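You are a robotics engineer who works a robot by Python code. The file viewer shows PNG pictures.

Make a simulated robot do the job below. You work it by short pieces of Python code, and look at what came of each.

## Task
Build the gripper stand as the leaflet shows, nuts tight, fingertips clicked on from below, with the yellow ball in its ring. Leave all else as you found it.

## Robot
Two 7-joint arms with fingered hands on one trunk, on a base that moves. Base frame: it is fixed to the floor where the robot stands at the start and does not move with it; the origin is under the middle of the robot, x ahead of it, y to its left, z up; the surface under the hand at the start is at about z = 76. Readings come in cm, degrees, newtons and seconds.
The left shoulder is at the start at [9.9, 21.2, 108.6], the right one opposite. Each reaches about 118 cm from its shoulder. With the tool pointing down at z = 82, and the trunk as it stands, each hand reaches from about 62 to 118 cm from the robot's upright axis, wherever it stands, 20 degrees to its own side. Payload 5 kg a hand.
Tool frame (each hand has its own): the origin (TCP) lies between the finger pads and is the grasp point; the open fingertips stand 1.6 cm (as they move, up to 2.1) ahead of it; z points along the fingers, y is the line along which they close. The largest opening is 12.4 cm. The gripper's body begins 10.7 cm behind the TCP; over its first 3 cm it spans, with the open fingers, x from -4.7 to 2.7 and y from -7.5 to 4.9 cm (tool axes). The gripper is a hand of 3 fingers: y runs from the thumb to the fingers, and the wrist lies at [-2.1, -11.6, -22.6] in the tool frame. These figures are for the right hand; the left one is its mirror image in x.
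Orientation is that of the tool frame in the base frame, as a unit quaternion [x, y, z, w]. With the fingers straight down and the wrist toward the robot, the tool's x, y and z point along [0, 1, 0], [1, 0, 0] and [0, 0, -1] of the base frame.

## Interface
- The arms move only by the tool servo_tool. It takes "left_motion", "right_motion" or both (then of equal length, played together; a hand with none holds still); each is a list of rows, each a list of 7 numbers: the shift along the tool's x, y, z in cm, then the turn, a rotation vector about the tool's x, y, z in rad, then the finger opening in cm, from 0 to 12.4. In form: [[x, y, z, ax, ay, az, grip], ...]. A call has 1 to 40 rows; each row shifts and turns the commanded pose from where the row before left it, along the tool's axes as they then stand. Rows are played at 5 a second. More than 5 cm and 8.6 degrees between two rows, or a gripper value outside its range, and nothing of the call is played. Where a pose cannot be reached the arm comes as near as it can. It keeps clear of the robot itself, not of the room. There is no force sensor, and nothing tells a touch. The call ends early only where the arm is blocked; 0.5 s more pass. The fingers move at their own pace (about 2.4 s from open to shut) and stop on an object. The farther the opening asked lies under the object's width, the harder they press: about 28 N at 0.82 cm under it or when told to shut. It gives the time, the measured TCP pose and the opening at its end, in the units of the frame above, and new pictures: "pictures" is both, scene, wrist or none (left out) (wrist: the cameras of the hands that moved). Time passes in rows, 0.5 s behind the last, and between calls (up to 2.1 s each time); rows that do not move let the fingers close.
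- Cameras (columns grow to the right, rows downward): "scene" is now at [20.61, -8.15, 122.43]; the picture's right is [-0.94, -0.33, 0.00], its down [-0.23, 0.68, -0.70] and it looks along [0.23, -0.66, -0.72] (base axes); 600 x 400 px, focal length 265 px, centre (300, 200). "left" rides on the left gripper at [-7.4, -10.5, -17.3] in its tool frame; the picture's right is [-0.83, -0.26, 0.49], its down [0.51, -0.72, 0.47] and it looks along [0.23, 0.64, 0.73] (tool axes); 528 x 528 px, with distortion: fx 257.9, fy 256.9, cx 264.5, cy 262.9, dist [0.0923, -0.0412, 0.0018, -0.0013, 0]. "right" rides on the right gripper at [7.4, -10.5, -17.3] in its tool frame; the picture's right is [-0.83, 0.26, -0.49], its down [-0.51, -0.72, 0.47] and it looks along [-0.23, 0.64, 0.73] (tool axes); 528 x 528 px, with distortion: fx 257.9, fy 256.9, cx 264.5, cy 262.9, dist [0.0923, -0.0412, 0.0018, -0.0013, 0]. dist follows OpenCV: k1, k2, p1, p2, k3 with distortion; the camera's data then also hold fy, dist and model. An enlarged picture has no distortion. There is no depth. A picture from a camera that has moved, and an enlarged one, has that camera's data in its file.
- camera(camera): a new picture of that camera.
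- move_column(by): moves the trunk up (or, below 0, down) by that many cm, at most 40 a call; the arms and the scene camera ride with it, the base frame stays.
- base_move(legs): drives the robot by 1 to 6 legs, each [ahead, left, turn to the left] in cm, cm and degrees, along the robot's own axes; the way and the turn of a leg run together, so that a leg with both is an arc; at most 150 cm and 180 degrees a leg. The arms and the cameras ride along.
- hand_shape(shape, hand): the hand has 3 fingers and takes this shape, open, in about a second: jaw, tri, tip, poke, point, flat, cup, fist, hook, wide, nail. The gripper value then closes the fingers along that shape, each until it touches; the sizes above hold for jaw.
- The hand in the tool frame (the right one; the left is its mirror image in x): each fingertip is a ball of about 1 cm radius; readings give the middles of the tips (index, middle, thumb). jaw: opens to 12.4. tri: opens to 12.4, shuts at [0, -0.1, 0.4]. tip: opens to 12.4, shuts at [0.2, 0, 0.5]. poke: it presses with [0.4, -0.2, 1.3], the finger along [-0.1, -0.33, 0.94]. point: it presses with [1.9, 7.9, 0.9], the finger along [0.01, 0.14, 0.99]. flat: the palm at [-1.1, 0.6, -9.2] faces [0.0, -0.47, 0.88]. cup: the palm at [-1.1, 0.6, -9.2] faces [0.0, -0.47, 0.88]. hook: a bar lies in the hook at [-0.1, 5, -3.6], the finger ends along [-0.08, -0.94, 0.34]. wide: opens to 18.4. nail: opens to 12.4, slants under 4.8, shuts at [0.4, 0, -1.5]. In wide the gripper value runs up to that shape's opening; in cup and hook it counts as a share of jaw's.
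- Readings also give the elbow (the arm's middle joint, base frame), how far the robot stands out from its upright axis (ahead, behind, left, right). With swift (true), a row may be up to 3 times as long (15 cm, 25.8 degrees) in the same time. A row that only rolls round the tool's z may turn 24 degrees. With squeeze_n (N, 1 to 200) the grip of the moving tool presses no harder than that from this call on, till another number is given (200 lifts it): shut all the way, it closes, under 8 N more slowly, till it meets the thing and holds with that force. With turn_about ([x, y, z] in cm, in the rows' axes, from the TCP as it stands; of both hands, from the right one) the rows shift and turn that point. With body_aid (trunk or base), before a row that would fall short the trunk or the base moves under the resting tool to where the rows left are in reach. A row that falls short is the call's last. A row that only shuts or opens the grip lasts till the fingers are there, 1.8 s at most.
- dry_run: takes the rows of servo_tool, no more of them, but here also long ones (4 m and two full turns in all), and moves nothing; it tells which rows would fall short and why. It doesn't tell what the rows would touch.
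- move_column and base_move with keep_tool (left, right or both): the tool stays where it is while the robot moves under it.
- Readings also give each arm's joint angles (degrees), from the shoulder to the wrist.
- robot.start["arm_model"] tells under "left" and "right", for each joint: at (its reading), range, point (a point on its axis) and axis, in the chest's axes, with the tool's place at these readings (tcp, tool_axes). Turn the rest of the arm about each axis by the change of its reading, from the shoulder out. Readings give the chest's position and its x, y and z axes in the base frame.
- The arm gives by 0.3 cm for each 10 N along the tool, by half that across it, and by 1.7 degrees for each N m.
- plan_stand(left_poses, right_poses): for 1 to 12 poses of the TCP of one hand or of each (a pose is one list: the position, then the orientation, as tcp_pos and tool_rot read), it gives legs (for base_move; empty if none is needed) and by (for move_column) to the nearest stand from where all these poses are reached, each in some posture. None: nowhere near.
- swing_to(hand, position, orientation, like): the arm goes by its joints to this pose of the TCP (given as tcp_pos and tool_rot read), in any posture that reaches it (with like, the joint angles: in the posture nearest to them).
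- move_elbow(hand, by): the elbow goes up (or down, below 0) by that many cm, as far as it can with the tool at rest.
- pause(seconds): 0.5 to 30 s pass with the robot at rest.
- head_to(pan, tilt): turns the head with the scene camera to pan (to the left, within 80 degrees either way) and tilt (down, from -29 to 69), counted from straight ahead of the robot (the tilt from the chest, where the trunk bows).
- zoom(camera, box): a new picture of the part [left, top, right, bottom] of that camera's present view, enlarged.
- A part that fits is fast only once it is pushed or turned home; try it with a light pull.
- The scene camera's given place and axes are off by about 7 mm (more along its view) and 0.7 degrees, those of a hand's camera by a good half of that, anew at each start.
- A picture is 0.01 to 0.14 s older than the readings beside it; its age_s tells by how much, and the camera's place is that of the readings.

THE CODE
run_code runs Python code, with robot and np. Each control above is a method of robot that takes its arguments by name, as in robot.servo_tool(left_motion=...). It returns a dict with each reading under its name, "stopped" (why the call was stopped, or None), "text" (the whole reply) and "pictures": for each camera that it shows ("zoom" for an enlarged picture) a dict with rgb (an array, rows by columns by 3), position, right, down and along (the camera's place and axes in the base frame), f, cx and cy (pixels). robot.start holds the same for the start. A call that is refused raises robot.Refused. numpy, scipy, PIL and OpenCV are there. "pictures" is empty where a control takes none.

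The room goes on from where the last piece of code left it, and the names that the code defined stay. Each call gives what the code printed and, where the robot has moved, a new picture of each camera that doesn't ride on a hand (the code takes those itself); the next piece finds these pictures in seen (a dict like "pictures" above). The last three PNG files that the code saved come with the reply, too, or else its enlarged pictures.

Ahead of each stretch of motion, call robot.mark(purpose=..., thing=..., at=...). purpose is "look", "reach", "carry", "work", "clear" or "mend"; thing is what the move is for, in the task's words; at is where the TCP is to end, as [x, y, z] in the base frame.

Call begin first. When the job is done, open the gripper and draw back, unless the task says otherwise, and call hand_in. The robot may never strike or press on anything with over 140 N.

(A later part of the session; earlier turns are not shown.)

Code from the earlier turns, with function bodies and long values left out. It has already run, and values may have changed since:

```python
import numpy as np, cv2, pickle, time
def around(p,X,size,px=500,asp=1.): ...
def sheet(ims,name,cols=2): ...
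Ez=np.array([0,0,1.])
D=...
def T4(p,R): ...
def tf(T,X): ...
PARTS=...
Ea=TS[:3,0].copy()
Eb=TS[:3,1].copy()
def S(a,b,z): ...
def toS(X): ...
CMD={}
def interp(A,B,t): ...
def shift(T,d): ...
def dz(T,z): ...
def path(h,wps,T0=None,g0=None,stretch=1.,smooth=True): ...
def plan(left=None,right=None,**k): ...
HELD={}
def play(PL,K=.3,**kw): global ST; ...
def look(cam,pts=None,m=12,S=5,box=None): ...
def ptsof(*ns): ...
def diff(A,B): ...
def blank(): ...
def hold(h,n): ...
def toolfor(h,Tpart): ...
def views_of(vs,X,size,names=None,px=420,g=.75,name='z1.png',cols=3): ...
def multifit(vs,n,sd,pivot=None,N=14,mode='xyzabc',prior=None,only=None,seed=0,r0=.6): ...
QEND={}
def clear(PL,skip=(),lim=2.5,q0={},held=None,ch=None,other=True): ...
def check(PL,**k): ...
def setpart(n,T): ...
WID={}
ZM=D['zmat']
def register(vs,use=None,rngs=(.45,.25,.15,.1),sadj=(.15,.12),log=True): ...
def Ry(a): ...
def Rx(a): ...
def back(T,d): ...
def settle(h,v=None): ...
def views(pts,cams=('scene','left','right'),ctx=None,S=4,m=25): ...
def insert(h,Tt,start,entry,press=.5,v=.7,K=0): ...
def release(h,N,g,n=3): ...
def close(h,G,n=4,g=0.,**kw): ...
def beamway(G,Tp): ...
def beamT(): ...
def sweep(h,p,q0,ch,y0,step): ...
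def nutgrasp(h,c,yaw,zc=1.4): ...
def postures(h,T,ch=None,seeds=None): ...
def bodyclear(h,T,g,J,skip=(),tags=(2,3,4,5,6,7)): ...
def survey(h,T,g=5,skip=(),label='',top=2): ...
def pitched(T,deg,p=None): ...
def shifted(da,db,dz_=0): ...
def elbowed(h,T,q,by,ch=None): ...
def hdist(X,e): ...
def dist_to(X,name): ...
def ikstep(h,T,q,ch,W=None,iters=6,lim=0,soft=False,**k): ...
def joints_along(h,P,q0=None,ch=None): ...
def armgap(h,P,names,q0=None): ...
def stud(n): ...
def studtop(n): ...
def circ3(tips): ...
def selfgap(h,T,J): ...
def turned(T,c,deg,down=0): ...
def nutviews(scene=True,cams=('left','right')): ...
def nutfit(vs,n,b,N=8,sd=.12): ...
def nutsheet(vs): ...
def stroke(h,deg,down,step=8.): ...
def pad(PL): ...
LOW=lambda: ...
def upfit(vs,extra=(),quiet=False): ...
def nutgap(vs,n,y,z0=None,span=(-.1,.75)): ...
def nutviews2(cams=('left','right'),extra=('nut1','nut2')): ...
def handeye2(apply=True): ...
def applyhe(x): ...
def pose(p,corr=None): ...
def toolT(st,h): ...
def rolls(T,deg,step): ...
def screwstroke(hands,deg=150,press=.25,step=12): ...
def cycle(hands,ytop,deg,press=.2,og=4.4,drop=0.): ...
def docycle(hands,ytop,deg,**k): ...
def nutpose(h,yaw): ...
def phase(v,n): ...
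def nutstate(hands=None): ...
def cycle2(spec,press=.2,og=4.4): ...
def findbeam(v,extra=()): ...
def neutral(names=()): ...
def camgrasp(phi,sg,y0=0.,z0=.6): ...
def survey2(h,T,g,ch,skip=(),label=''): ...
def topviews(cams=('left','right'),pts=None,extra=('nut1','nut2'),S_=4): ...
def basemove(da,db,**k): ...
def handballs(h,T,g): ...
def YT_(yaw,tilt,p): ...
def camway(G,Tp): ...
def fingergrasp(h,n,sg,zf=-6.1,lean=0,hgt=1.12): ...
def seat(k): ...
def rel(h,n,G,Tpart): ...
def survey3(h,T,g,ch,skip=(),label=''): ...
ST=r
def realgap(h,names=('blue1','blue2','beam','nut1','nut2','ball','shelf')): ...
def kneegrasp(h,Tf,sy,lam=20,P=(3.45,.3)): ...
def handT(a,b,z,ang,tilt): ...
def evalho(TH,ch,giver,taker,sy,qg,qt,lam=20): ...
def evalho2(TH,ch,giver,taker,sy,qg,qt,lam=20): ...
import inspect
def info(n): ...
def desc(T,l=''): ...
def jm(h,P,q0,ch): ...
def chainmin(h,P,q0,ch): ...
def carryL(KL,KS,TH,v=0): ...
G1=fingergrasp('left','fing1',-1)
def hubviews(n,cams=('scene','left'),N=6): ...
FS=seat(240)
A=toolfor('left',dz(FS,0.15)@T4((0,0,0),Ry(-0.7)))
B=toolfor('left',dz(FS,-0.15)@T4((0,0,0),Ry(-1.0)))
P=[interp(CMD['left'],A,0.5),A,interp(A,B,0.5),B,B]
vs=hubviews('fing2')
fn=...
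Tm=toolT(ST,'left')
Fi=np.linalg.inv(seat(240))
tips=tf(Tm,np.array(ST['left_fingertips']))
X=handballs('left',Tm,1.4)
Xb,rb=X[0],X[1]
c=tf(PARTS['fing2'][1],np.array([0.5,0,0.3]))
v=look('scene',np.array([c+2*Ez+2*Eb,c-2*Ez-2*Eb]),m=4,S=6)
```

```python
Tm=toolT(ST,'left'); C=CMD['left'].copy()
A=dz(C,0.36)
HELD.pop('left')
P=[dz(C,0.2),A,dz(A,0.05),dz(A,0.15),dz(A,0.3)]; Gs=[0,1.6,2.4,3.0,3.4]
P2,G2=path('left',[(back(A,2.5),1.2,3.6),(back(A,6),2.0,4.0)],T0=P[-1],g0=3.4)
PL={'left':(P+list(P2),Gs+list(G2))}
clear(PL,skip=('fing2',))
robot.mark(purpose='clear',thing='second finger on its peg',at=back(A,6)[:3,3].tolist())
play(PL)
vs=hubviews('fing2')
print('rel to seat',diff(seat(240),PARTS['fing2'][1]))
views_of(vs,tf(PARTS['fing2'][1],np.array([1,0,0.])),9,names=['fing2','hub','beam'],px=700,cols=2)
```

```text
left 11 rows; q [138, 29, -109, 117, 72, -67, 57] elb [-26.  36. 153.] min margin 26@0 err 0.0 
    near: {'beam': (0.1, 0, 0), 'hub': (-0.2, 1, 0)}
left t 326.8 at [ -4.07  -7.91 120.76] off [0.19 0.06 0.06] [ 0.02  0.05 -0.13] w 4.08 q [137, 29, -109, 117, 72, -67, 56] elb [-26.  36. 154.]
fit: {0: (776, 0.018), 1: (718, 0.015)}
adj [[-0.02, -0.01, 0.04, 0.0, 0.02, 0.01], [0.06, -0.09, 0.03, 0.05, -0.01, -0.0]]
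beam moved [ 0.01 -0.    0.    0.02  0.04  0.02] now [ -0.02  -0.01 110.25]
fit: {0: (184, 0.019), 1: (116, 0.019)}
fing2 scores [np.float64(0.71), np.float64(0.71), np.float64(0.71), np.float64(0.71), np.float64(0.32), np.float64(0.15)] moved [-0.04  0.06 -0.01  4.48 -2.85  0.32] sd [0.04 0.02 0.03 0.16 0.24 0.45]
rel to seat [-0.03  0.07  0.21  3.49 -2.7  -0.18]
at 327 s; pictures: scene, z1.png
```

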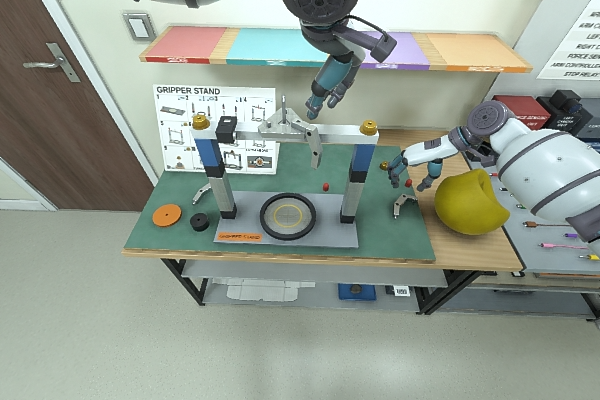

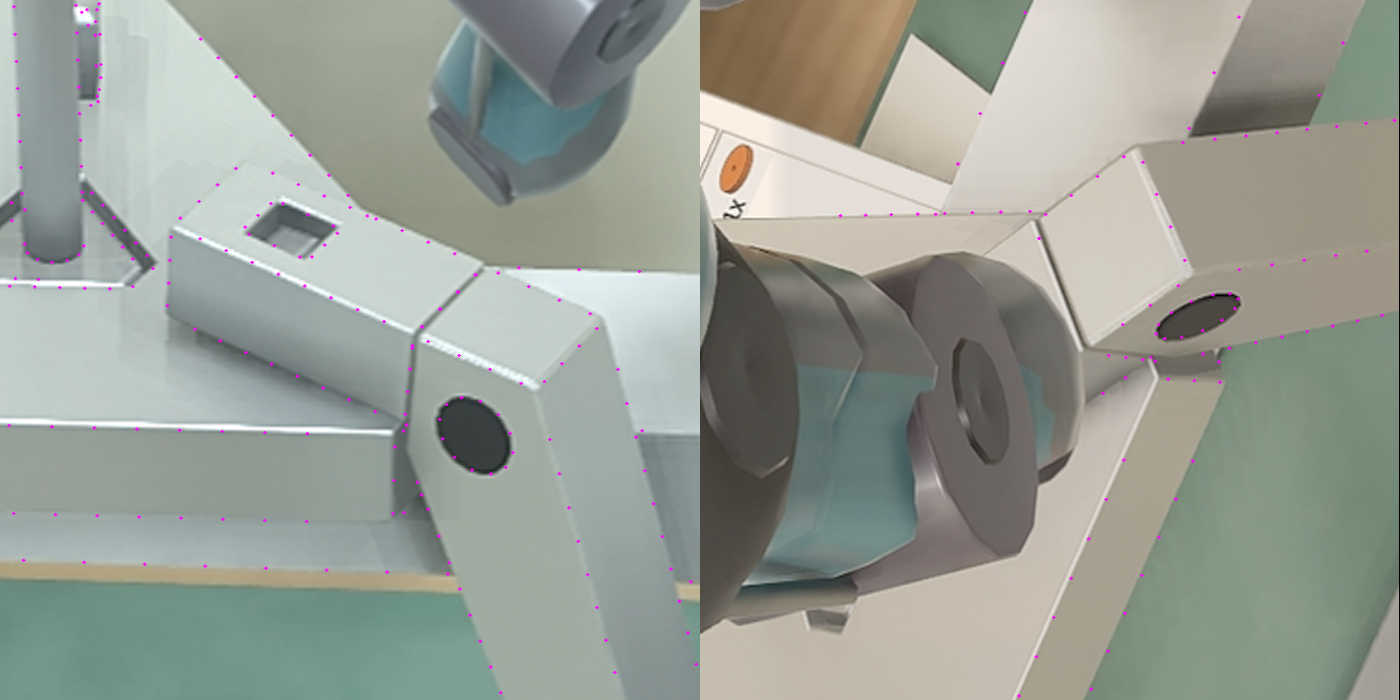

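```python
vs=views(ptsof('fing3'),cams=('scene','right'),ctx=ptsof('plate','ring'),S=4,m=25)
register(vs,use=LOW())
T0=PARTS['fing3'][1].copy()
multifit(vs,'fing3',(0.2,0.2,0.05,0.5,0.5,2),N=6)
print(diff(T0,PARTS['fing3'][1])); desc(PARTS['fing3'][1])
views_of(vs,tf(PARTS['fing3'][1],np.array([3,0,-3.])),15,names=['fing3'],px=600,cols=2)
G3=fingergrasp('right','fing3',1); desc(G3); print(diff(CMD['right'],G3))
print(realgap('right'))
survey3('left',G1,4,None,skip=('fing1',),label='G1')
```

```text
fit: {0: (827, 0.019), 1: (508, 0.015)}
adj [[-0.02, -0.01, 0.04, 0.02, 0.02, -0.01], [0.01, 0.0, -0.06, 0.01, -0.02, -0.01]]
fit: {0: (183, 0.017), 1: (177, 0.012)}
fing3 scores [np.float64(0.72), np.float64(0.72), np.float64(0.72), np.float64(0.72), np.float64(0.71), np.float64(0.71)] moved [ 0.01  0.    0.01  0.35 -0.42 -0.  ] sd [0.02 0.01 0.03 0.3  0.43 0.1 ]
[ 0.01  0.    0.01  0.35 -0.42 -0.  ]
 p [  9.  -43.1  78.1] x [0.25 0.97 0.01] y [-0.01 -0.01  1.  ] z [ 0.97 -0.25  0.01]
 p [  4.5 -36.1  78.8] x [-0.97  0.25 -0.01] y [0.25 0.97 0.01] z [ 0.01  0.01 -1.  ]
[  0.02   0.05 -11.98   0.32  -0.45  -0.03]
{'blue1': 22.1, 'blue2': 48.4, 'beam': 21.6, 'nut1': 59.7, 'nut2': 22.0, 'ball': 12.1, 'shelf': 20.5}
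   left G1 [((7.6, 'spacer', 2), 22, 2, [-27.0, 44.0, 122.0], [94, 40, -111, 50, 142, -69, -112])]
at 327 s; pictures: z1.png
```

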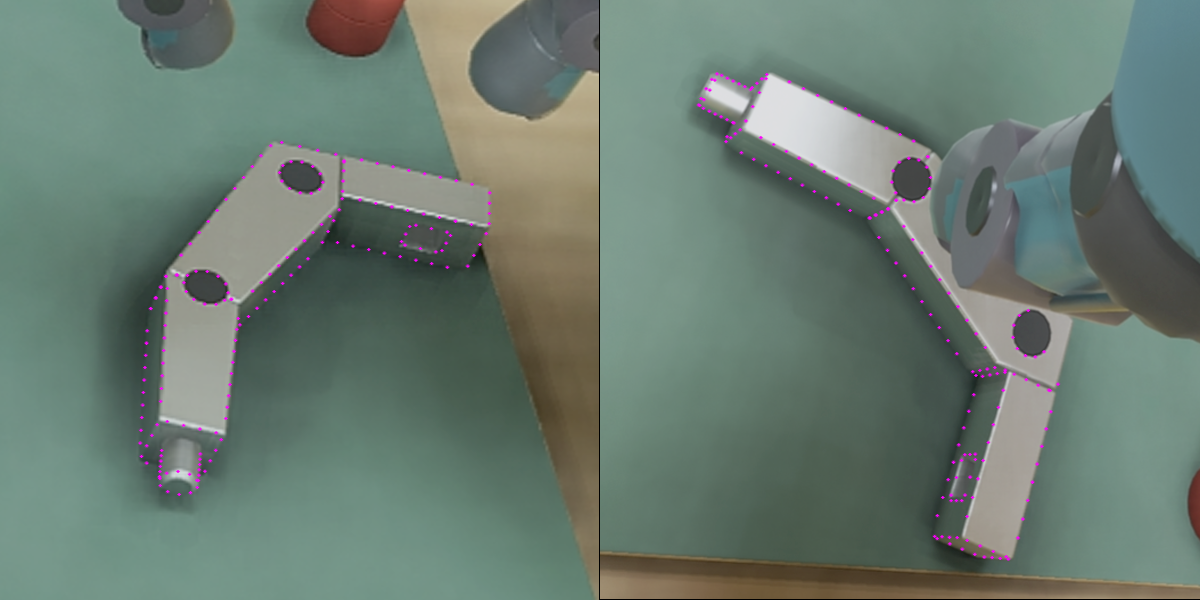

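```python
T=PARTS['fing3'][1]; xd=T[:3,0].copy(); xd[2]=0; xd/=np.linalg.norm(xd)
setpart('fing3',T4(np.r_[T[:2,3],ZM+D['f_t']/2],np.stack([xd,Ez,np.cross(xd,Ez)],1)))
G3=fingergrasp('right','fing3',1); desc(G3)
PL=plan(right=[(dz(G3,3),2.8,4.2),(dz(G3,0.8),1.2,4.0),(G3,0.6,3.8)])
clear(PL,skip=('fing3',))
robot.mark(purpose='reach',thing='third finger',at=G3[:3,3].tolist())
play(PL)
close('right',G3,n=4)
hold('right','fing3')
robot.mark(purpose='carry',thing='third finger to its peg on the hub',at=toolfor('right',dz(seat(120),2.3))[:3,3].tolist())
play(plan(right=[(dz(G3,1.2),0.8,None),(dz(G3,5),1.8,None)]))
vs=views(ptsof('fing3'),cams=('scene','right'),ctx=ptsof('plate','ring'),S=4,m=25)
register(vs,use=LOW())
multifit(vs,'fing3',(0.3,0.3,0.3,4,4,4),N=10)
hold('right','fing3'); print(HELD)
views_of(vs,tf(PARTS['fing3'][1],np.array([3,0,-3.])),15,names=['fing3'],px=600,cols=2)
```

```text
p [  4.5 -36.1  78.8] x [-0.97  0.25  0.  ] y [0.25 0.97 0.  ] z [ 0.  0. -1.]
right 9 rows; q [57, 44, -45, 74, 90, -68, -67] elb [-39. -58. 107.] min margin 41@0 err 0.0 
    near: {'ball/arm': (2.2, 8, 5), 'table': (-0.0, 8, 0)}
right t 328.8 at [  4.57 -36.02  78.94] off [0.06 0.07 0.15] [0.23 0.11 0.09] w 3.86 q [58, 44, -45, 74, 91, -68, -67] elb [-39. -58. 107.]
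right t 330.9 at [  4.54 -36.09  78.75] off [ 0.02 -0.   -0.04] [0.23 0.   0.09] w 1.21 q [58, 44, -45, 74, 91, -68, -67] elb [-39. -58. 107.]
[[0.89, 1.47, 0.38], [-1.63, 1.6, 0.52], [0.03, -1.58, 0.26]]
right t 332.5 at [  4.5  -36.01  83.9 ] off [-0.01  0.08  0.11] [0.23 0.11 0.09] w 1.18 q [59, 46, -44, 78, 91, -71, -63] elb [-39. -59. 109.]
fit: {0: (683, 0.017), 1: (363, 0.015)}
adj [[-0.01, -0.01, 0.08, 0.0, 0.04, 0.01], [0.04, -0.17, -0.02, 0.0, -0.01, 0.02]]
fit: {0: (120, 0.016), 1: (91, 0.015)}
fing3 scores [np.float64(0.74), np.float64(0.74), np.float64(0.74), np.float64(0.74), np.float64(0.41), np.float64(0.32)] moved [-0.21 -0.03 -0.02 -0.64  1.33 -1.25] sd [0.02 0.01 0.04 0.39 0.5  0.13]
{'right': ('fing3', array([[-0.02, -0.02, -1.  , -5.9 ],
       [ 1.  ,  0.02, -0.02, -5.76],
       [ 0.02, -1.  ,  0.02,  0.75],
       [ 0.  ,  0.  ,  0.  ,  1.  ]]))}
at 333 s; pictures: scene, z1.png
```

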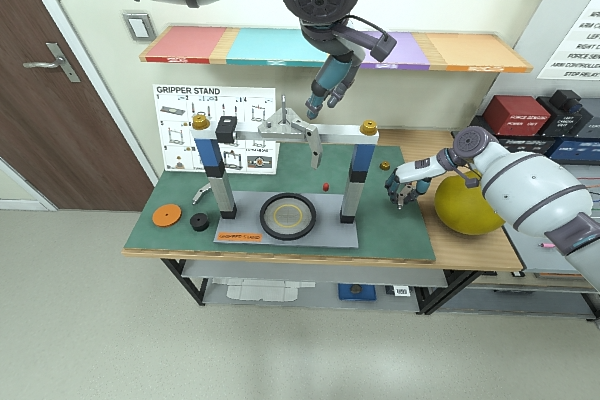

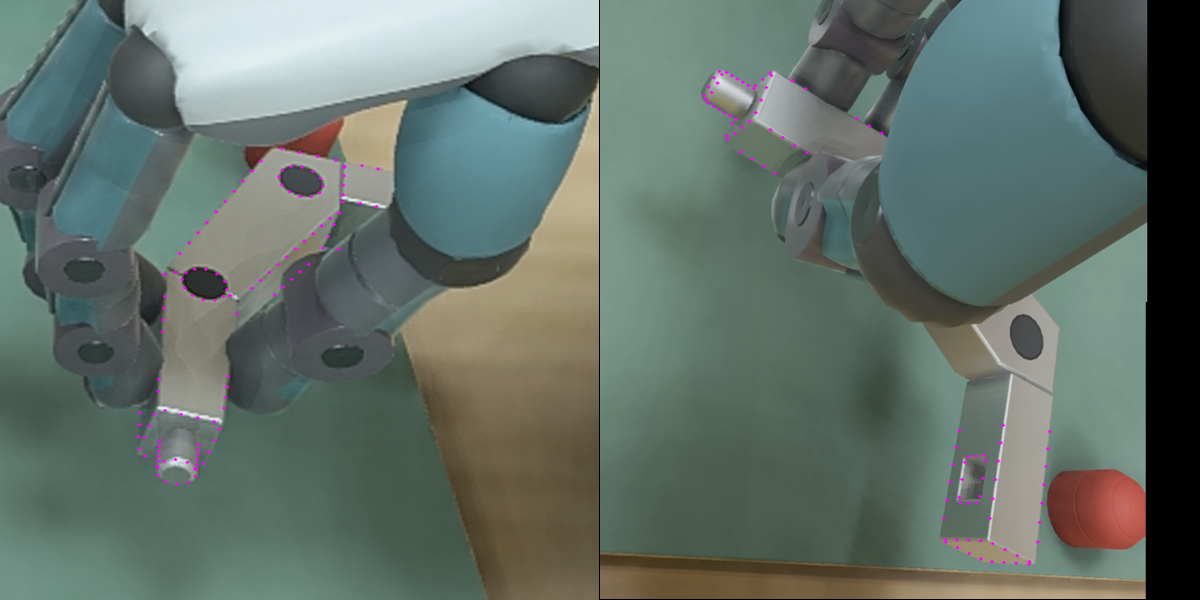

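```python
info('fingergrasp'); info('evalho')
F0=seat(0)
for lean in (0,15,-15):
    G=fingergrasp('left','fing1',-1,lean=lean); S1=F0@np.linalg.inv(PARTS['fing1'][1])@G; desc(S1,'lean %d'%lean)
    for da,db in [(0,0),(10,5),(15,10),(20,15),(15,0),(22,5)]:
        survey3('left',S1,0,shifted(da,db),skip=('fing1',),label=str((da,db)))
for sy in (1,-1):
  for lam in (0,10,20):
    K=kneegrasp('right',F0,sy,lam); desc(K,'R sy %d lam %d'%(sy,lam))
    for da,db in [(0,0),(6,0),(6,8),(12,8)]:
        survey3('right',K,0,shifted(da,db),skip=('fing1',),label=str((da,db)))
blank()
```

```text
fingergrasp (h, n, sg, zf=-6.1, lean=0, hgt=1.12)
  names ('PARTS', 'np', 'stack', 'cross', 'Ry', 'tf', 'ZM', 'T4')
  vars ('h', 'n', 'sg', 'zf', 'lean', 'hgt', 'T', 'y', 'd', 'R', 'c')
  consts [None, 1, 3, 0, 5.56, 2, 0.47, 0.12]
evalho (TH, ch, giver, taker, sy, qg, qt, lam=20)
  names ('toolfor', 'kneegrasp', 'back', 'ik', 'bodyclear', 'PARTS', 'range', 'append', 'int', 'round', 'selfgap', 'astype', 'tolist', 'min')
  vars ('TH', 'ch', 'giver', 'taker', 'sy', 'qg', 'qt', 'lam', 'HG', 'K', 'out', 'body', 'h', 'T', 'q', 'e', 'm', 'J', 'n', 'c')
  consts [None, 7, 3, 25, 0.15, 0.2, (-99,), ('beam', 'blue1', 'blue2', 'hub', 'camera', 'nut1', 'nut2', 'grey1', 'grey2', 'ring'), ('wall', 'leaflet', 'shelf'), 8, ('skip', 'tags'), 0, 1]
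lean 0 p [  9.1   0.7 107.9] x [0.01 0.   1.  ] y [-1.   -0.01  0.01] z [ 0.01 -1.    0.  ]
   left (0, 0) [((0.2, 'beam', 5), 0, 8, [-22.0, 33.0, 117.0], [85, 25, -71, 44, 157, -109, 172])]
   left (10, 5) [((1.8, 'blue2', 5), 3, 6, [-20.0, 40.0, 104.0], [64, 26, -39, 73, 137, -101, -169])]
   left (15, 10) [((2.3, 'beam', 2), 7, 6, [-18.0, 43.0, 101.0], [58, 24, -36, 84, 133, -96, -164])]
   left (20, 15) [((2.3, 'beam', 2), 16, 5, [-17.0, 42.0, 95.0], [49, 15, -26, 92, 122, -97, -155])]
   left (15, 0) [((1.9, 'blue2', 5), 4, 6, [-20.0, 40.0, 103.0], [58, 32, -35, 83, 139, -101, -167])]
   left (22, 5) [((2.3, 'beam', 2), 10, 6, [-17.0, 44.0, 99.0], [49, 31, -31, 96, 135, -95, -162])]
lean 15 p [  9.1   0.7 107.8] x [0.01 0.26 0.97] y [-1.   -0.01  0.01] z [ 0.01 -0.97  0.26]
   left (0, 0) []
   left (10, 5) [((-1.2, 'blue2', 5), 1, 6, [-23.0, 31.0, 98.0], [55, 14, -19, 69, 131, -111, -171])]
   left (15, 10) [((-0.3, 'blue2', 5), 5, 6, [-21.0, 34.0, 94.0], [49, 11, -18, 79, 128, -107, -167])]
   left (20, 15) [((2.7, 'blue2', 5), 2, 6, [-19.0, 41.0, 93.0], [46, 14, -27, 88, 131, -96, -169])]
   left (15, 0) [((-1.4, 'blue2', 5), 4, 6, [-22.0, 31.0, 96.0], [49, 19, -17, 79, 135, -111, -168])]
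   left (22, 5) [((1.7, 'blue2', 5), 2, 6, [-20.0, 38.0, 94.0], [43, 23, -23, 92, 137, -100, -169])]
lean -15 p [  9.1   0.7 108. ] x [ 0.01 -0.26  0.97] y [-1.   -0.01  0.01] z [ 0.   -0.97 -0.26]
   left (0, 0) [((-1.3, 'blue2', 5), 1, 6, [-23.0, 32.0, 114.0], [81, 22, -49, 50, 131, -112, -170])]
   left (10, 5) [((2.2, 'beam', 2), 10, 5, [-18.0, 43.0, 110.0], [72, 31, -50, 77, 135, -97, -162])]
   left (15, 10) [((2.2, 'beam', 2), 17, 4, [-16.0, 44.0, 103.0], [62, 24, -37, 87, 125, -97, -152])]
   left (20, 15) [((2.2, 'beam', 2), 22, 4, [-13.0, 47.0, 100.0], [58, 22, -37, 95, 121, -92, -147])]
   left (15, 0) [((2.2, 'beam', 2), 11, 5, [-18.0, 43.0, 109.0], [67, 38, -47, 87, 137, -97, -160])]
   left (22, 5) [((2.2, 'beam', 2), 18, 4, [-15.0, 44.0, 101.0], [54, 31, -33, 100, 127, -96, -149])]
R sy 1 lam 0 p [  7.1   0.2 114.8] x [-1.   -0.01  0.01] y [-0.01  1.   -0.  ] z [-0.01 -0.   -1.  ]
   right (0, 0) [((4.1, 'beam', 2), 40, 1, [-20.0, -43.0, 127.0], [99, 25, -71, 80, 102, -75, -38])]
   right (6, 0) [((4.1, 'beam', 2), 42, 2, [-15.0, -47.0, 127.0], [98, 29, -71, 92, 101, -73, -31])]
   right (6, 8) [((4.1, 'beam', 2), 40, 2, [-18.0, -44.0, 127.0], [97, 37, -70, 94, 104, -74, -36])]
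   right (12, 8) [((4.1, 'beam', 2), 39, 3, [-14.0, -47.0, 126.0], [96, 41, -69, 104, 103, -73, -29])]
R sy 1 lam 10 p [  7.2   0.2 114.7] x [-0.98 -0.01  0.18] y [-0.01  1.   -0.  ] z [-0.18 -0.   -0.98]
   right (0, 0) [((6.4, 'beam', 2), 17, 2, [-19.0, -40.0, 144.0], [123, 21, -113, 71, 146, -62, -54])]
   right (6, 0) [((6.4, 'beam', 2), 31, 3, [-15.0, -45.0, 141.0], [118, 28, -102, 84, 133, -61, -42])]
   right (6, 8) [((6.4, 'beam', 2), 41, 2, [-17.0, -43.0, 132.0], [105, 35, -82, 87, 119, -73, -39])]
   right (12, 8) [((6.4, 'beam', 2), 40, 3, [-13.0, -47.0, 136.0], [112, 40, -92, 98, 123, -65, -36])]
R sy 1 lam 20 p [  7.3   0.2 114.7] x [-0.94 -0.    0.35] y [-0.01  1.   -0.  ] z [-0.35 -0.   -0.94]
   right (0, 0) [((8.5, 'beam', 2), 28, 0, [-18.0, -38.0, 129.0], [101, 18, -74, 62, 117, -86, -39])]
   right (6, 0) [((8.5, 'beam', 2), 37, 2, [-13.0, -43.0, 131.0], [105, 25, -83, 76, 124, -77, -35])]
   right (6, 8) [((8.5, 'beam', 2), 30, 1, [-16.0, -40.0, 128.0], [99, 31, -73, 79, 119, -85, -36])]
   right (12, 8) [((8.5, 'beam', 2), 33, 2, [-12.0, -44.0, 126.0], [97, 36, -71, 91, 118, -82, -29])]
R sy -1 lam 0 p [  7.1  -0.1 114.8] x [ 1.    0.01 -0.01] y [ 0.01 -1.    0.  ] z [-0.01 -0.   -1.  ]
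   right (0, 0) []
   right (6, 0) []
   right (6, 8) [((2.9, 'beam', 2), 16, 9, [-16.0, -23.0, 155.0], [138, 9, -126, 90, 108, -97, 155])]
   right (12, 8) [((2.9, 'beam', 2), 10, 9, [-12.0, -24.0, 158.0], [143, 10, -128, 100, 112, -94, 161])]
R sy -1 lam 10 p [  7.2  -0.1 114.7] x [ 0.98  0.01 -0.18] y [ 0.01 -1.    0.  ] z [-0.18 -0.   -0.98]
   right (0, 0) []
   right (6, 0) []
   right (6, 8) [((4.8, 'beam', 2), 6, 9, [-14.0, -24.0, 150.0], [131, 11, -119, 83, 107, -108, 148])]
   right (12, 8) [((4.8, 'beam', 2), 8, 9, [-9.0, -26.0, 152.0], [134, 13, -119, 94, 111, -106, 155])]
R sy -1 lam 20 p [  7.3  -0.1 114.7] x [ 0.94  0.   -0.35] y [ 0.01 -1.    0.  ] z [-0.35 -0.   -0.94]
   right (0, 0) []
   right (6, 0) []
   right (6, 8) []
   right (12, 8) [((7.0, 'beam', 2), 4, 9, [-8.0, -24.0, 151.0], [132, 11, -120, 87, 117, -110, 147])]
at 333 s; pictures: none, as the robot has not moved
```

```python
F1=seat(120); S3=toolfor('right',F1); C=CMD['right'].copy()
a=interp(C,S3,0.1); a[:3,3]=S(0,-36,92)
b=interp(C,S3,0.5); b[:3,3]=S(-14,-22,102)
c=interp(C,S3,0.9); c[:3,3]=S(-14,2,110)
WR=[(a,3,None),(b,3.5,None),(c,3,None),(shift(dz(S3,2.6),-3*Ea),2,None),(dz(S3,2.3),1.3,None)]
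G1=fingergrasp('left','fing1',-1,lean=-10,hgt=1.27); desc(G1)
CL=CMD['left'].copy()
la=interp(CL,G1,0.3); la[:3,3]=S(-11,12,124)
LP=interp(CL,G1,0.75); LP[:3,3]=S(-12,30,106)
WL=[(la,3.5,None),(LP,3.5,4.5)]
PL=plan(right=WR,left=WL)
check(PL,skip=('fing3',),lim=3.5)
for h in PL:
    m,Q=chainmin(h,PL[h][0],None,None); print(h,m,np.abs(np.diff(Q,axis=0)).max(0).round(),Q[:,5].round())
blank()
```

```text
p [ 7.4 31.3 78.9] x [ 0.96 -0.22 -0.17] y [-0.22 -0.97  0.  ] z [-0.17  0.04 -0.98]
27 rows; every row is in reach
left 27 rows; q [122, 74, -112, 108, 123, -65, -60] elb [-48.  61. 136.] min margin 19@6 err 0.0 
    near: {'beam': (2.2, 3, 0)}
right 27 rows; q [55, 37, -57, 122, 56, -16, -94] elb [-38. -53. 102.] min margin 6@15 err 0.0 
    near: {'ball/held': (3.2, 2, 9), 'fing2/held': (2.2, 17, 9), 'hub/held': (0.8, 26, 9), 'hub': (1.2, 24, 0), 'camera/held': (1.2, 25, 9), 'beam/held': (1.5, 26, 9), 'camera': (1.0, 26, 0), 'beam': (1.3, 26, 0), 'fing2/arm': (6.2, 26, 5)}
left 29.951381722276693 [ 2.  5.  1.  3.  5.  2. 10.] [-66. -65. -63. -61. -60. -59. -59. -59. -58. -58. -58. -59. -61. -63. -65. -65. -65. -65. -65. -65. -65. -65. -65. -65. -65. -65. -65.]
right 10.006060309543598 [3. 4. 2. 7. 5. 5. 3.] [-70. -69. -68. -65. -62. -56. -51. -46. -40. -35. -32. -31. -31. -32. -32. -32. -31. -31. -30. -28. -26. -24. -21. -19. -18. -17. -16.]
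at 333 s; pictures: scene
```

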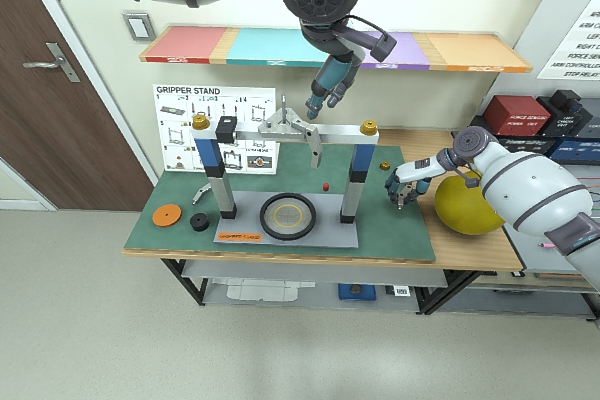

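```python
l0=interp(CL,G1,0.05); l0[:3,3]=S(-9,-4,124.5)
la[:3,3]=S(-12,12,124.5)
PL=plan(right=WR,left=[(l0,3,None),(la,3.5,None),(LP,3.5,4.5)])
clear(PL,skip=('fing3',),lim=3.0)
robot.mark(purpose='carry',thing='third finger to its peg on the hub',at=dz(S3,2.3)[:3,3].tolist())
play(PL)
vs=hubviews('fing3',cams=('scene','right'))
print('rel to seat',diff(seat(120),PARTS['fing3'][1]))
views_of(vs,tf(PARTS['fing3'][1],np.array([2,0,-3.])),15,names=['fing3','hub','beam'],px=700,cols=2)
```

```text
left 27 rows; q [122, 74, -112, 108, 122, -66, -60] elb [-48.  61. 136.] min margin 17@6 err 0.0 
    near: {}
right 27 rows; q [55, 37, -57, 122, 56, -16, -94] elb [-38. -53. 102.] min margin 6@15 err 0.0 
    near: {'fing2/held': (2.2, 17, 9), 'hub/held': (0.8, 26, 9), 'hub': (1.2, 24, 0), 'camera/held': (1.2, 25, 9), 'beam': (1.3, 26, 0), 'beam/held': (1.5, 26, 9), 'camera': (1.0, 26, 0)}
left t 338.4 at [-11.96  29.97 105.84] off [ 0.04 -0.03 -0.16] [ 0.01 -0.15  0.05] w 4.57 q [122, 74, -111, 107, 122, -66, -60] elb [-48.  61. 136.]
right t 338.4 at [ -5.36   7.75 110.25] off [ 0.04  0.07 -0.09] [-0.2   0.07 -0.02] w 1.14 q [55, 37, -58, 122, 56, -16, -94] elb [-38. -53. 102.]
fit: {0: (589, 0.015), 1: (205, 0.006)}
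adj [[0.0, 0.0, 0.07, -0.01, 0.05, 0.01], [-0.02, -0.04, 0.05, 0.02, 0.02, -0.05]]
beam moved [ 0.06  0.02 -0.03  0.04  0.11  0.03] now [  0.04   0.01 110.22]
fit: {0: (155, 0.016), 1: (76, 0.025)}
fing3 scores [np.float64(0.78), np.float64(0.77), np.float64(0.77), np.float64(0.77), np.float64(0.77), np.float64(0.76)] moved [-0.03  0.06 -0.1   0.41 -0.13  0.53] sd [0.02 0.01 0.02 0.16 0.31 0.46]
rel to seat [-0.08  0.08  2.2   0.31 -0.21  0.49]
at 338 s; pictures: scene, z1.png
```

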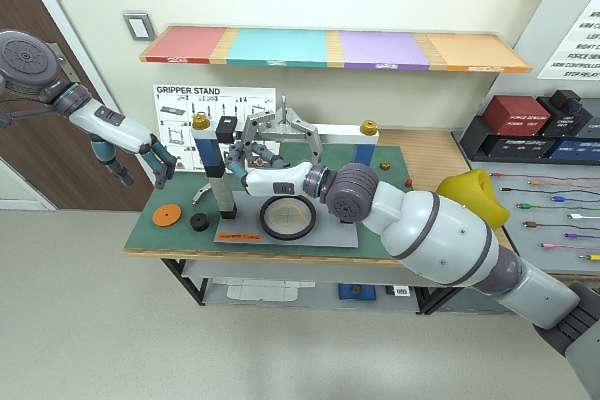

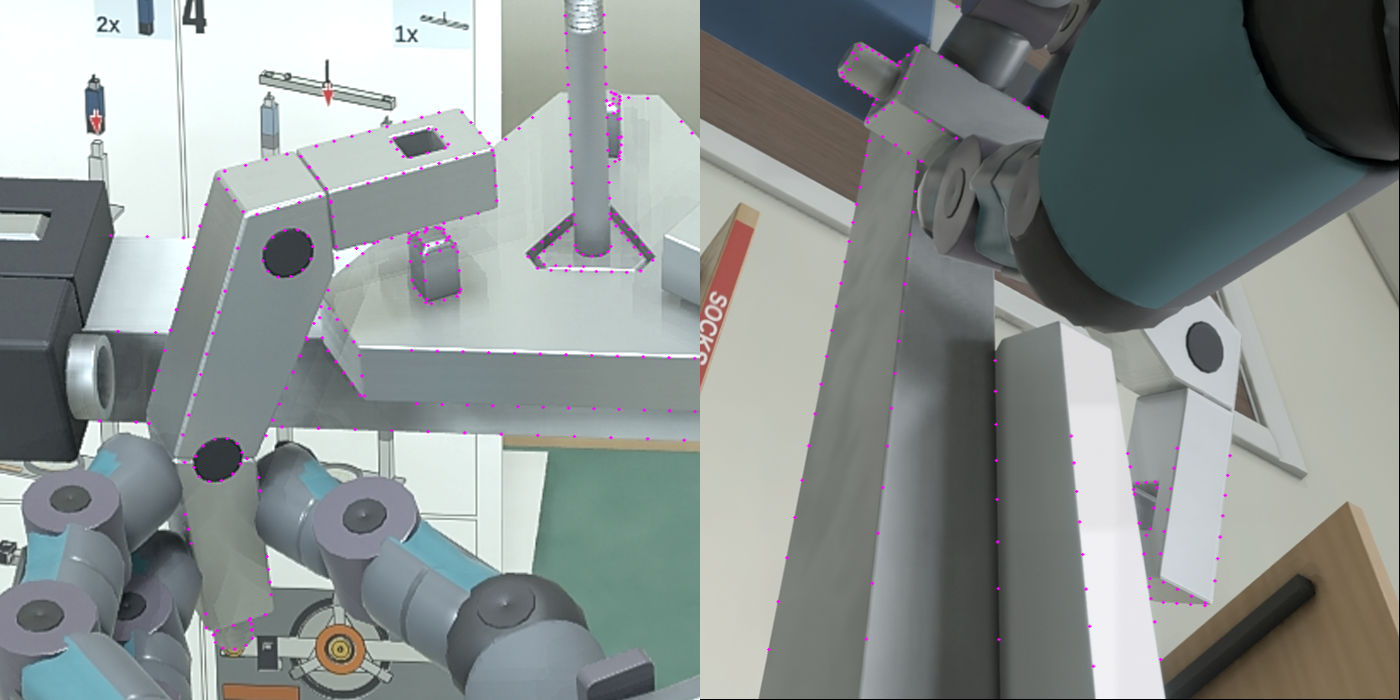

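```python
F1=seat(120)
PL=insert('right',F1,1.9,1.33,press=0.1)
clear(PL,skip=('fing3',))
robot.mark(purpose='work',thing='third finger onto its peg',at=toolfor('right',F1)[:3,3].tolist())
play(PL,K=0)
vs=hubviews('fing3',cams=('scene','right'))
print('rel to seat',diff(seat(120),PARTS['fing3'][1]))
views_of(vs,tf(PARTS['fing3'][1],np.array([2,0,-3.])),15,names=['fing3','hub','beam'],px=700,cols=2)
```

```text
right 9 rows; q [54, 37, -59, 120, 55, -14, -95] elb [-38. -53. 102.] min margin 22@0 err 0.0 
    near: {'beam': (1.2, 1, 0), 'beam/held': (0.8, 8, 9), 'hub': (1.4, 0, 0), 'hub/held': (-0.1, 8, 9), 'camera': (1.0, 0, 0), 'camera/held': (1.2, 0, 9), 'fing2/arm': (5.5, 8, 5)}
right t 340.7 at [ -5.18   7.77 107.87] off [ 0.1   0.14 -0.13] [ 0.03 -0.23 -0.  ] w 1.14 q [55, 37, -59, 120, 55, -14, -95] elb [-38. -53. 102.]
fit: {0: (541, 0.015), 1: (243, 0.008)}
adj [[0.02, 0.0, 0.06, -0.01, 0.04, 0.01], [0.02, 0.13, -0.01, 0.02, -0.01, 0.0]]
beam moved [-0.01  0.    0.   -0.01 -0.17 -0.02] now [  0.02   0.01 110.22]
fit: {0: (161, 0.018), 1: (51, 0.011)}
fing3 scores [np.float64(0.81), np.float64(0.81), np.float64(0.81), np.float64(0.81), np.float64(0.81), np.float64(0.8)] moved [-0.02  0.    0.14 -0.21 -1.07  0.16] sd [0.03 0.02 0.02 0.18 0.31 0.5 ]
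rel to seat [ 0.01  0.    0.04 -0.2  -0.91  0.18]
at 341 s; pictures: scene, z1.png
```

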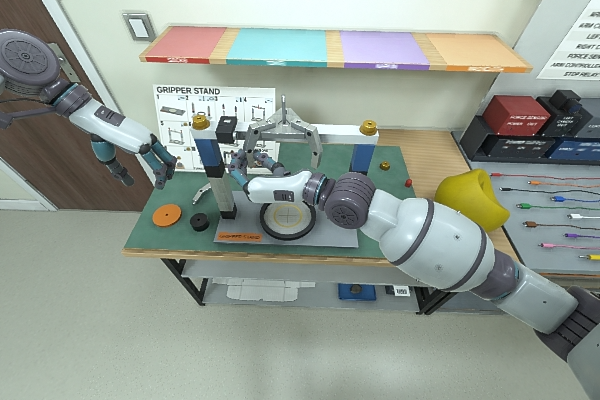

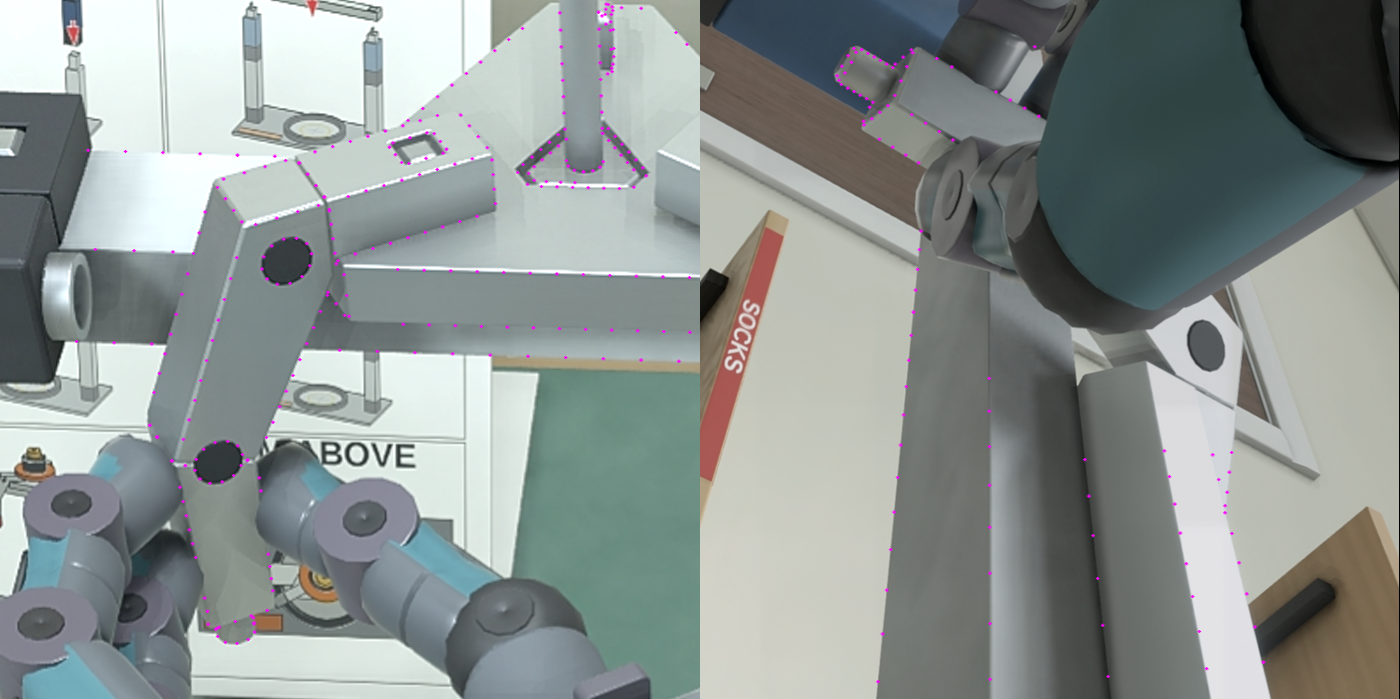

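```python
F0=seat(0); G1=fingergrasp('left','fing1',-1,lean=-10,hgt=1.27)
HG=np.linalg.inv(G1)@PARTS['fing1'][1]; S1=F0@np.linalg.inv(HG); desc(S1,'S1')
def wayL(G1,S1):
    a=interp(G1,S1,0.05); a[:3,3]=G1[:3,3]+5*Ez
    b=interp(G1,S1,0.5); b[:3,3]=S(11,25,98)
    c=interp(G1,S1,0.9); c[:3,3]=S(12,11,108)
    return [(a,2,None),(b,3,None),(c,3,None),(shift(dz(S1,2.8),1.5*Ea+3*Eb),2.5,None),(dz(S1,2.3),1.3,None)]
for da,db in [(15,10),(18,12),(20,15),(18,18),(22,12)]:
    ch=shifted(da,db); d=da*Ea+db*Eb; print('==',da,db)
    P1,Gg=path('left',[(dz(G1,10),3.5,None),(G1,2,None)],T0=shift(CMD['left'],d),g0=4.5)
    clear({'left':(P1,Gg)},ch=ch,other=False,skip=('fing1','table'),lim=4)
    q=QEND['left']
    P2,Gg=path('left',wayL(G1,S1)+[(S1,1,None)],T0=G1,g0=0)
    clear({'left':(P2,Gg)},q0={'left':q},ch=ch,other=False,held={'left':('fing1',HG)},skip=('fing1','table'),lim=4)
print(ST.get('robot stands out (ahead, behind, left, right)'),[k for k in ST.keys()])
blank()
```

```text
S1 p [  9.1   0.9 108. ] x [ 0.01 -0.17  0.99] y [-1.   -0.01  0.01] z [ 0.   -0.99 -0.17]
== 15 10
left 13 rows; q [96, 49, -113, 82, 131, -59, -89] elb [-16.  60. 125.] min margin 33@12 err 0.0 
    near: {}
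left 26 rows; q [69, 32, -54, 86, 139, -88, -164] elb [-15.  49. 109.] min margin 8@16 err 0.0 
    near: {'plate': (2.1, 0, 0), 'plate/held': (1.9, 0, 9), 'grey1': (2.1, 10, 1), 'blue2': (1.1, 12, 1), 'shelf/arm': (2.4, 18, 5), 'beam': (-0.7, 25, 1), 'nut1': (2.7, 15, 1), 'camera': (1.7, 17, 1), 'shelf': (3.7, 17, 3), 'hub': (-0.6, 20, 0), 'hub/held': (-0.0, 25, 9), 'blue2/arm': (3.5, 24, 5), 'beam/held': (1.0, 24, 9), 'fing3': (2.6, 22, 1), 'fing3/held': (3.4, 25, 9), 'beam/arm': (6.0, 25, 5), 'fing2/held': (3.4, 24, 9), 'nut1/arm': (6.8, 25, 5)}
== 18 12
left 13 rows; q [96, 51, -114, 88, 129, -56, -85] elb [-14.  63. 125.] min margin 33@11 err 0.0 
    near: {}
left 26 rows; q [70, 34, -57, 91, 140, -83, -164] elb [-12.  52. 109.] min margin 8@16 err 0.0 
    near: {'plate': (2.1, 0, 0), 'plate/held': (1.9, 0, 9), 'grey1': (2.1, 10, 1), 'blue2': (1.1, 12, 1), 'shelf/arm': (2.4, 18, 5), 'beam': (-0.7, 25, 1), 'nut1': (2.7, 15, 1), 'camera': (1.7, 17, 1), 'shelf': (3.7, 17, 3), 'hub': (-0.6, 20, 0), 'hub/held': (-0.0, 25, 9), 'beam/held': (1.0, 24, 9), 'fing3': (2.6, 22, 1), 'blue2/arm': (4.3, 24, 5), 'fing3/held': (3.4, 25, 9), 'fing2/held': (3.4, 24, 9)}
== 20 15
left 14 rows; q [96, 50, -115, 93, 127, -52, -81] elb [-12.  66. 125.] min margin 32@13 err 0.0 
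    near: {}
left 26 rows; q [71, 34, -61, 94, 141, -78, -164] elb [-10.  55. 110.] min margin 8@17 err 0.0 
    near: {'plate': (2.1, 0, 0), 'plate/held': (1.9, 0, 9), 'grey1': (2.1, 10, 1), 'blue2': (1.1, 12, 1), 'shelf/arm': (2.4, 18, 5), 'beam': (-0.7, 25, 1), 'nut1': (2.7, 15, 1), 'camera': (1.7, 17, 1), 'shelf': (3.7, 17, 3), 'hub': (-0.6, 20, 0), 'hub/held': (-0.0, 25, 9), 'beam/held': (1.0, 24, 9), 'fing3': (2.6, 22, 1), 'blue2/arm': (5.0, 24, 5), 'fing3/held': (3.4, 25, 9), 'fing2/held': (3.4, 24, 9)}
== 18 18
left 14 rows; q [96, 47, -114, 90, 127, -52, -79] elb [-12.  66. 125.] min margin 33@12 err 0.0 
    near: {}
left 26 rows; q [73, 30, -62, 90, 140, -78, -164] elb [-10.  55. 110.] min margin 8@17 err 0.0 
    near: {'plate': (2.1, 0, 0), 'plate/held': (1.9, 0, 9), 'grey1': (2.1, 10, 1), 'blue2': (1.1, 12, 1), 'shelf/arm': (2.4, 18, 5), 'beam': (-0.7, 25, 1), 'nut1': (2.7, 15, 1), 'camera': (1.7, 17, 1), 'shelf': (3.7, 17, 3), 'hub': (-0.6, 20, 0), 'hub/held': (-0.0, 25, 9), 'beam/held': (1.0, 24, 9), 'fing3': (2.6, 22, 1), 'blue2/arm': (5.0, 25, 5), 'fing3/held': (3.4, 25, 9), 'fing2/held': (3.4, 24, 9)}
== 22 12
left 13 rows; q [97, 54, -116, 95, 126, -53, -82] elb [-12.  65. 126.] min margin 31@12 err 0.0 
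    near: {}
left 26 rows; q [69, 38, -60, 98, 142, -78, -164] elb [-10.  55. 110.] min margin 8@16 err 0.0 
    near: {'plate': (2.1, 0, 0), 'plate/held': (1.9, 0, 9), 'grey1': (2.1, 10, 1), 'blue2': (1.1, 12, 1), 'shelf/arm': (2.4, 18, 5), 'beam': (-0.7, 25, 1), 'nut1': (2.7, 15, 1), 'camera': (1.7, 17, 1), 'shelf': (3.7, 17, 3), 'hub': (-0.6, 20, 0), 'hub/held': (-0.0, 25, 9), 'beam/held': (1.0, 24, 9), 'fing3': (2.6, 22, 1), 'blue2/arm': (5.0, 25, 5), 'fing3/held': (3.4, 25, 9), 'fing2/held': (3.4, 24, 9)}
None ['stopped', 'text', 'clock', 'left_tcp_pos', 'left_tool_rot', 'left_width', 'left_shape', 'left_fingertips', 'left_joint angles', 'left_elbow', 'right_tcp_pos', 'right_tool_rot', 'right_width', 'right_shape', 'right_fingertips', 'right_joint angles', 'right_elbow', "right joints allow a turn about the tool's z of", 'trunk travel left (down, up)', 'robot x, y, heading', 'stands out', 'chest position', 'chest axes', 'head pan, tilt', 'pictures']
at 341 s; pictures: none, as the robot has not moved
```

```python
for zf,lean in [(-6.1,-10),(-6.9,-10),(-6.9,-5),(-6.9,0)]:
    G=fingergrasp('left','fing1',-1,zf=zf,lean=lean,hgt=1.27); S1=F0@np.linalg.inv(PARTS['fing1'][1])@G
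    for up_ in (0,1.8):
        T=dz(S1,up_); X,rb,tg=handballs('left',T,1.2); s=''
        for n in ('hub','beam','camera'):
            d=dist_to(X,n)-rb; j=np.argmin(d); s+=' %s %.1f %s r%.1f;'%(n,d[j],tf(np.linalg.inv(T),X[j]).round(1),rb[j])
        print(zf,lean,up_,s)
X,rb,tg=handballs('left',np.eye(4),1.2); print(np.c_[X,rb,tg].round(1)[X[:,1]+rb>4])
blank()
```

```text
-6.1 -10 0  hub 1.2 [ 1.5  4.  -3.8] r1.3; beam 2.0 [ 1.5  4.  -3.8] r1.3; camera 2.4 [  0.8   1.6 -12.3] r3.5;
-6.1 -10 1.8  hub 0.1 [ 1.6  2.6 -1.3] r1.0; beam 2.0 [ 1.5  4.  -3.8] r1.3; camera 2.1 [  0.8   1.6 -12.3] r3.5;
-6.9 -10 0  hub 1.8 [ 1.5  3.9 -4.7] r1.3; beam 2.1 [ 1.5  4.  -3.8] r1.3; camera 2.7 [  0.8   1.6 -12.3] r3.5;
-6.9 -10 1.8  hub 0.7 [ 1.6  3.3 -2.6] r1.0; beam 2.0 [ 1.5  4.  -3.8] r1.3; camera 2.2 [  0.8   1.6 -12.3] r3.5;
-6.9 -5 0  hub 2.3 [ 1.5  3.9 -4.7] r1.3; beam 2.2 [ 1.5  4.  -3.8] r1.3; camera 3.3 [  0.8   1.6 -12.3] r3.5;
-6.9 -5 1.8  hub 0.9 [ 1.6  3.3 -2.6] r1.0; beam 2.0 [ 1.5  4.  -3.8] r1.3; camera 2.5 [  0.8   1.6 -12.3] r3.5;
-6.9 0 0  hub 2.7 [ 1.5  4.  -3.8] r1.3; beam 2.3 [ 1.5  4.  -3.8] r1.3; camera 3.9 [  0.8   1.6 -12.3] r3.5;
-6.9 0 1.8  hub 1.1 [1.6 1.6 0.5] r1.0; beam 2.0 [ 1.5  4.  -3.8] r1.3; camera 2.9 [  0.8   1.6 -12.3] r3.5;
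[[ -1.    3.3  -2.6   1.    0. ]
 [ -1.    3.7  -3.2   1.    0. ]
 [ -1.    4.   -3.8   1.    0. ]
 [ -1.    4.   -3.8   1.3   1. ]
 [ -1.1   3.9  -4.7   1.3   1. ]
 [ -1.1   3.9  -5.5   1.3   1. ]
 [ -1.1   3.8  -6.4   1.3   1. ]
 [ -1.1   3.7  -7.3   1.3   1. ]
 [ -1.2   3.7  -8.1   1.3   1. ]
 [ -1.2   3.6  -9.    1.3   1. ]
 [  1.6   3.3  -2.6   1.    0. ]
 [  1.6   3.7  -3.2   1.    0. ]
 [  1.6   4.   -3.8   1.    0. ]
 [  1.6   4.   -3.8   1.3   1. ]
 [  1.5   3.9  -4.7   1.3   1. ]
 [  1.5   3.9  -5.5   1.3   1. ]
 [  1.5   3.8  -6.4   1.3   1. ]
 [  1.5   3.7  -7.3   1.3   1. ]
 [  1.5   3.7  -8.1   1.3   1. ]
 [  1.5   3.6  -9.    1.3   1. ]
 [  0.8   1.6 -12.3   3.5   2. ]]
at 341 s; pictures: none, as the robot has not moved
```

```python
print(ST['stands out'],WID)
C=CMD['right'].copy(); HELD.pop('right',None)
A=dz(C,0.1)
P=[A,A,A]; Gs=[2.0,3.0,3.6]
RP=YT_(60,0,S(-17,-42,108)); desc(RP)
m=interp(C,RP,0.45); m[:3,3]=S(-16,-15,107)
P2,G2=path('right',[(back(A,2),1.0,3.8),(shift(back(A,6),-1*Ea),2.2,4.0),(m,3.5,None),(RP,4,None)],T0=A,g0=3.6)
PL={'right':(P+list(P2),Gs+list(G2))}
check(PL,lim=3)
m_,Q=chainmin('right',PL['right'][0],None,None); print(m_,Q[:,3].round())
for t in (0.5,1):
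    da,db=20*t,14*t
    clear({'right':([shift(RP,da*Ea+db*Eb)],[4]),'left':([shift(CMD['left'],da*Ea+db*Eb)],[4.5])},q0={'right':Q[-1]},ch=shifted(da,db),other=False,lim=6)
blank()
```

```text
[65.9, 26.0, 74.6, 56.7] {'right': 1.6, 'left': 10}
 p [-17. -42. 108.] x [-0.87  0.5   0.  ] y [0.5  0.87 0.  ] z [ 0.  0. -1.]
24 rows; every row is in reach
right 24 rows; q [22, 79, -1, 122, 101, -66, -30] elb [-60. -73. 124.] min margin 1@14 err 0.0 
    near: {'beam': (1.6, 2, 0), 'hub': (2.7, 1, 1), 'fing2/arm': (5.5, 2, 5), 'fing3': (-0.2, 0, 0), 'camera': (1.5, 1, 0)}
1.1074800054106675 [120. 120. 120. 121. 122. 123. 125. 128. 131. 135. 137. 140. 141. 143. 143. 143. 142. 140. 137. 134. 131. 127. 123. 122.]
right 1 rows; q [22, 79, -1, 122, 101, -66, -30] elb [-50. -66. 124.] min margin 22@0 err 0.0 
    near: {}
left 1 rows; q [121, 74, -111, 108, 122, -66, -60] elb [-38.  68. 136.] min margin 36@0 err 0.0 
    near: {}
right 1 rows; q [22, 79, -1, 122, 101, -66, -30] elb [-40. -59. 124.] min margin 22@0 err 0.0 
    near: {'beam': (2.2, 0, 1), 'nut2': (3.0, 0, 1), 'blue1': (2.1, 0, 1)}
left 1 rows; q [121, 74, -111, 108, 122, -66, -60] elb [-28.  75. 136.] min margin 36@0 err 0.0 
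    near: {}
at 341 s; pictures: scene
```

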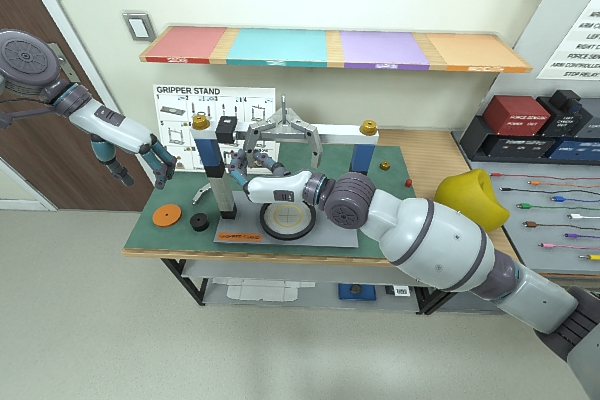

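```python
RP=YT_(55,0,S(-15,-49,108))
m=interp(C,RP,0.1); m[:3,3]=S(-13.5,-12,100)
m2=interp(C,RP,0.45); m2[:3,3]=S(-13,-32,102)
P2,G2=path('right',[(back(A,2),1.0,3.8),(shift(back(A,6),-1*Ea-1*Ez),2.2,4.0),(m,3.5,None),(m2,4,None),(RP,4,None)],T0=A,g0=3.6)
PL={'right':(P+list(P2),Gs+list(G2))}
check(PL,lim=3)
m_,Q=chainmin('right',PL['right'][0],None,None); print(m_,Q[:,3].round())
da,db=20,14
clear({'right':([shift(RP,da*Ea+db*Eb)],[4])},q0={'right':Q[-1]},ch=shifted(da,db),other=False,lim=6)
blank()
```

```text
28 rows; every row is in reach
right 28 rows; q [142, 92, -126, 115, -70, 58, 142] elb [-62. -74. 132.] min margin 0@18 err 13.9 
    near: {'beam': (1.6, 2, 0), 'hub': (2.7, 1, 1), 'fing2/arm': (5.5, 2, 5), 'fing3': (-0.2, 0, 0), 'camera': (1.5, 1, 0)}
0.0 [120. 120. 120. 121. 122. 123. 125. 127. 129. 130. 130. 130. 130. 130. 131. 132. 132. 132. 132. 131. 130. 129. 127. 125. 122. 119. 116. 115.]
right 1 rows; q [142, 92, -126, 115, -70, 58, 142] elb [-42. -60. 132.] min margin 21@0 err 0.0 
    near: {}
at 341 s; pictures: scene
```

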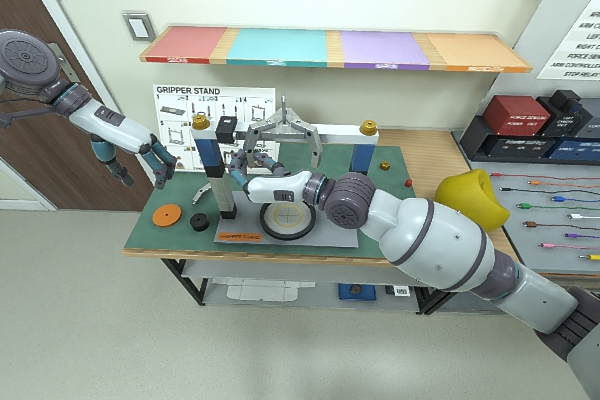

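```python
best=[]
for t1,z1 in [(0.12,108),(0.15,105),(0.22,104),(0.22,107)]:
  for t2,z2,a2 in [(0.5,101,-13),(0.6,100,-12),(0.6,102,-11)]:
    m=interp(C,RP,t1); m[:3,3]=S(-13.5,-2,z1)
    m2=interp(C,RP,t2); m2[:3,3]=S(a2,-24,z2)
    P2,G2=path('right',[(back(A,2),1.0,3.8),(back(A,5),2.2,4.0),(m,3,None),(m2,4,None),(RP,4,None)],T0=A,g0=3.6)
    m_,Q=chainmin('right',P2,None,None); best.append((m_,t1,z1,t2,z2,a2,Q[:,5].max().round(),Q[-1].round(),P2,G2))
best.sort(key=lambda x:-x[0])
for b_ in best[:5]: print(b_[:8])
P2,G2=best[0][8:]
PL={'right':(P+list(P2),Gs+list(G2))}
check(PL,lim=3.5)
blank()
```

```text
(np.float64(12.291512116455943), 0.15, 105, 0.6, 100, -12, np.float64(-15.0), array([  7.,  82.,  13., 115., 105., -64., -35.]))
(np.float64(12.223294446668598), 0.15, 105, 0.6, 102, -11, np.float64(-15.0), array([  8.,  81.,  13., 115., 104., -65., -35.]))
(np.float64(12.101200477226758), 0.15, 105, 0.5, 101, -13, np.float64(-15.0), array([ 18., 100., -12., 115., 121., -46., -44.]))
(np.float64(11.878225921837766), 0.22, 104, 0.6, 100, -12, np.float64(-15.0), array([ 10.,  80.,  12., 115., 103., -67., -35.]))
(np.float64(11.812826359850812), 0.22, 104, 0.6, 102, -11, np.float64(-15.0), array([ 11.,  79.,  11., 115., 102., -68., -34.]))
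25 rows; every row is in reach
right 25 rows; q [7, 82, 13, 115, 105, -64, -35] elb [-62. -74. 127.] min margin 7@12 err 0.0 
    near: {'beam': (1.6, 2, 0), 'hub': (2.7, 1, 1), 'fing2/arm': (5.5, 2, 5), 'fing3': (-0.2, 0, 0), 'camera': (1.5, 1, 0)}
at 341 s; pictures: scene
```

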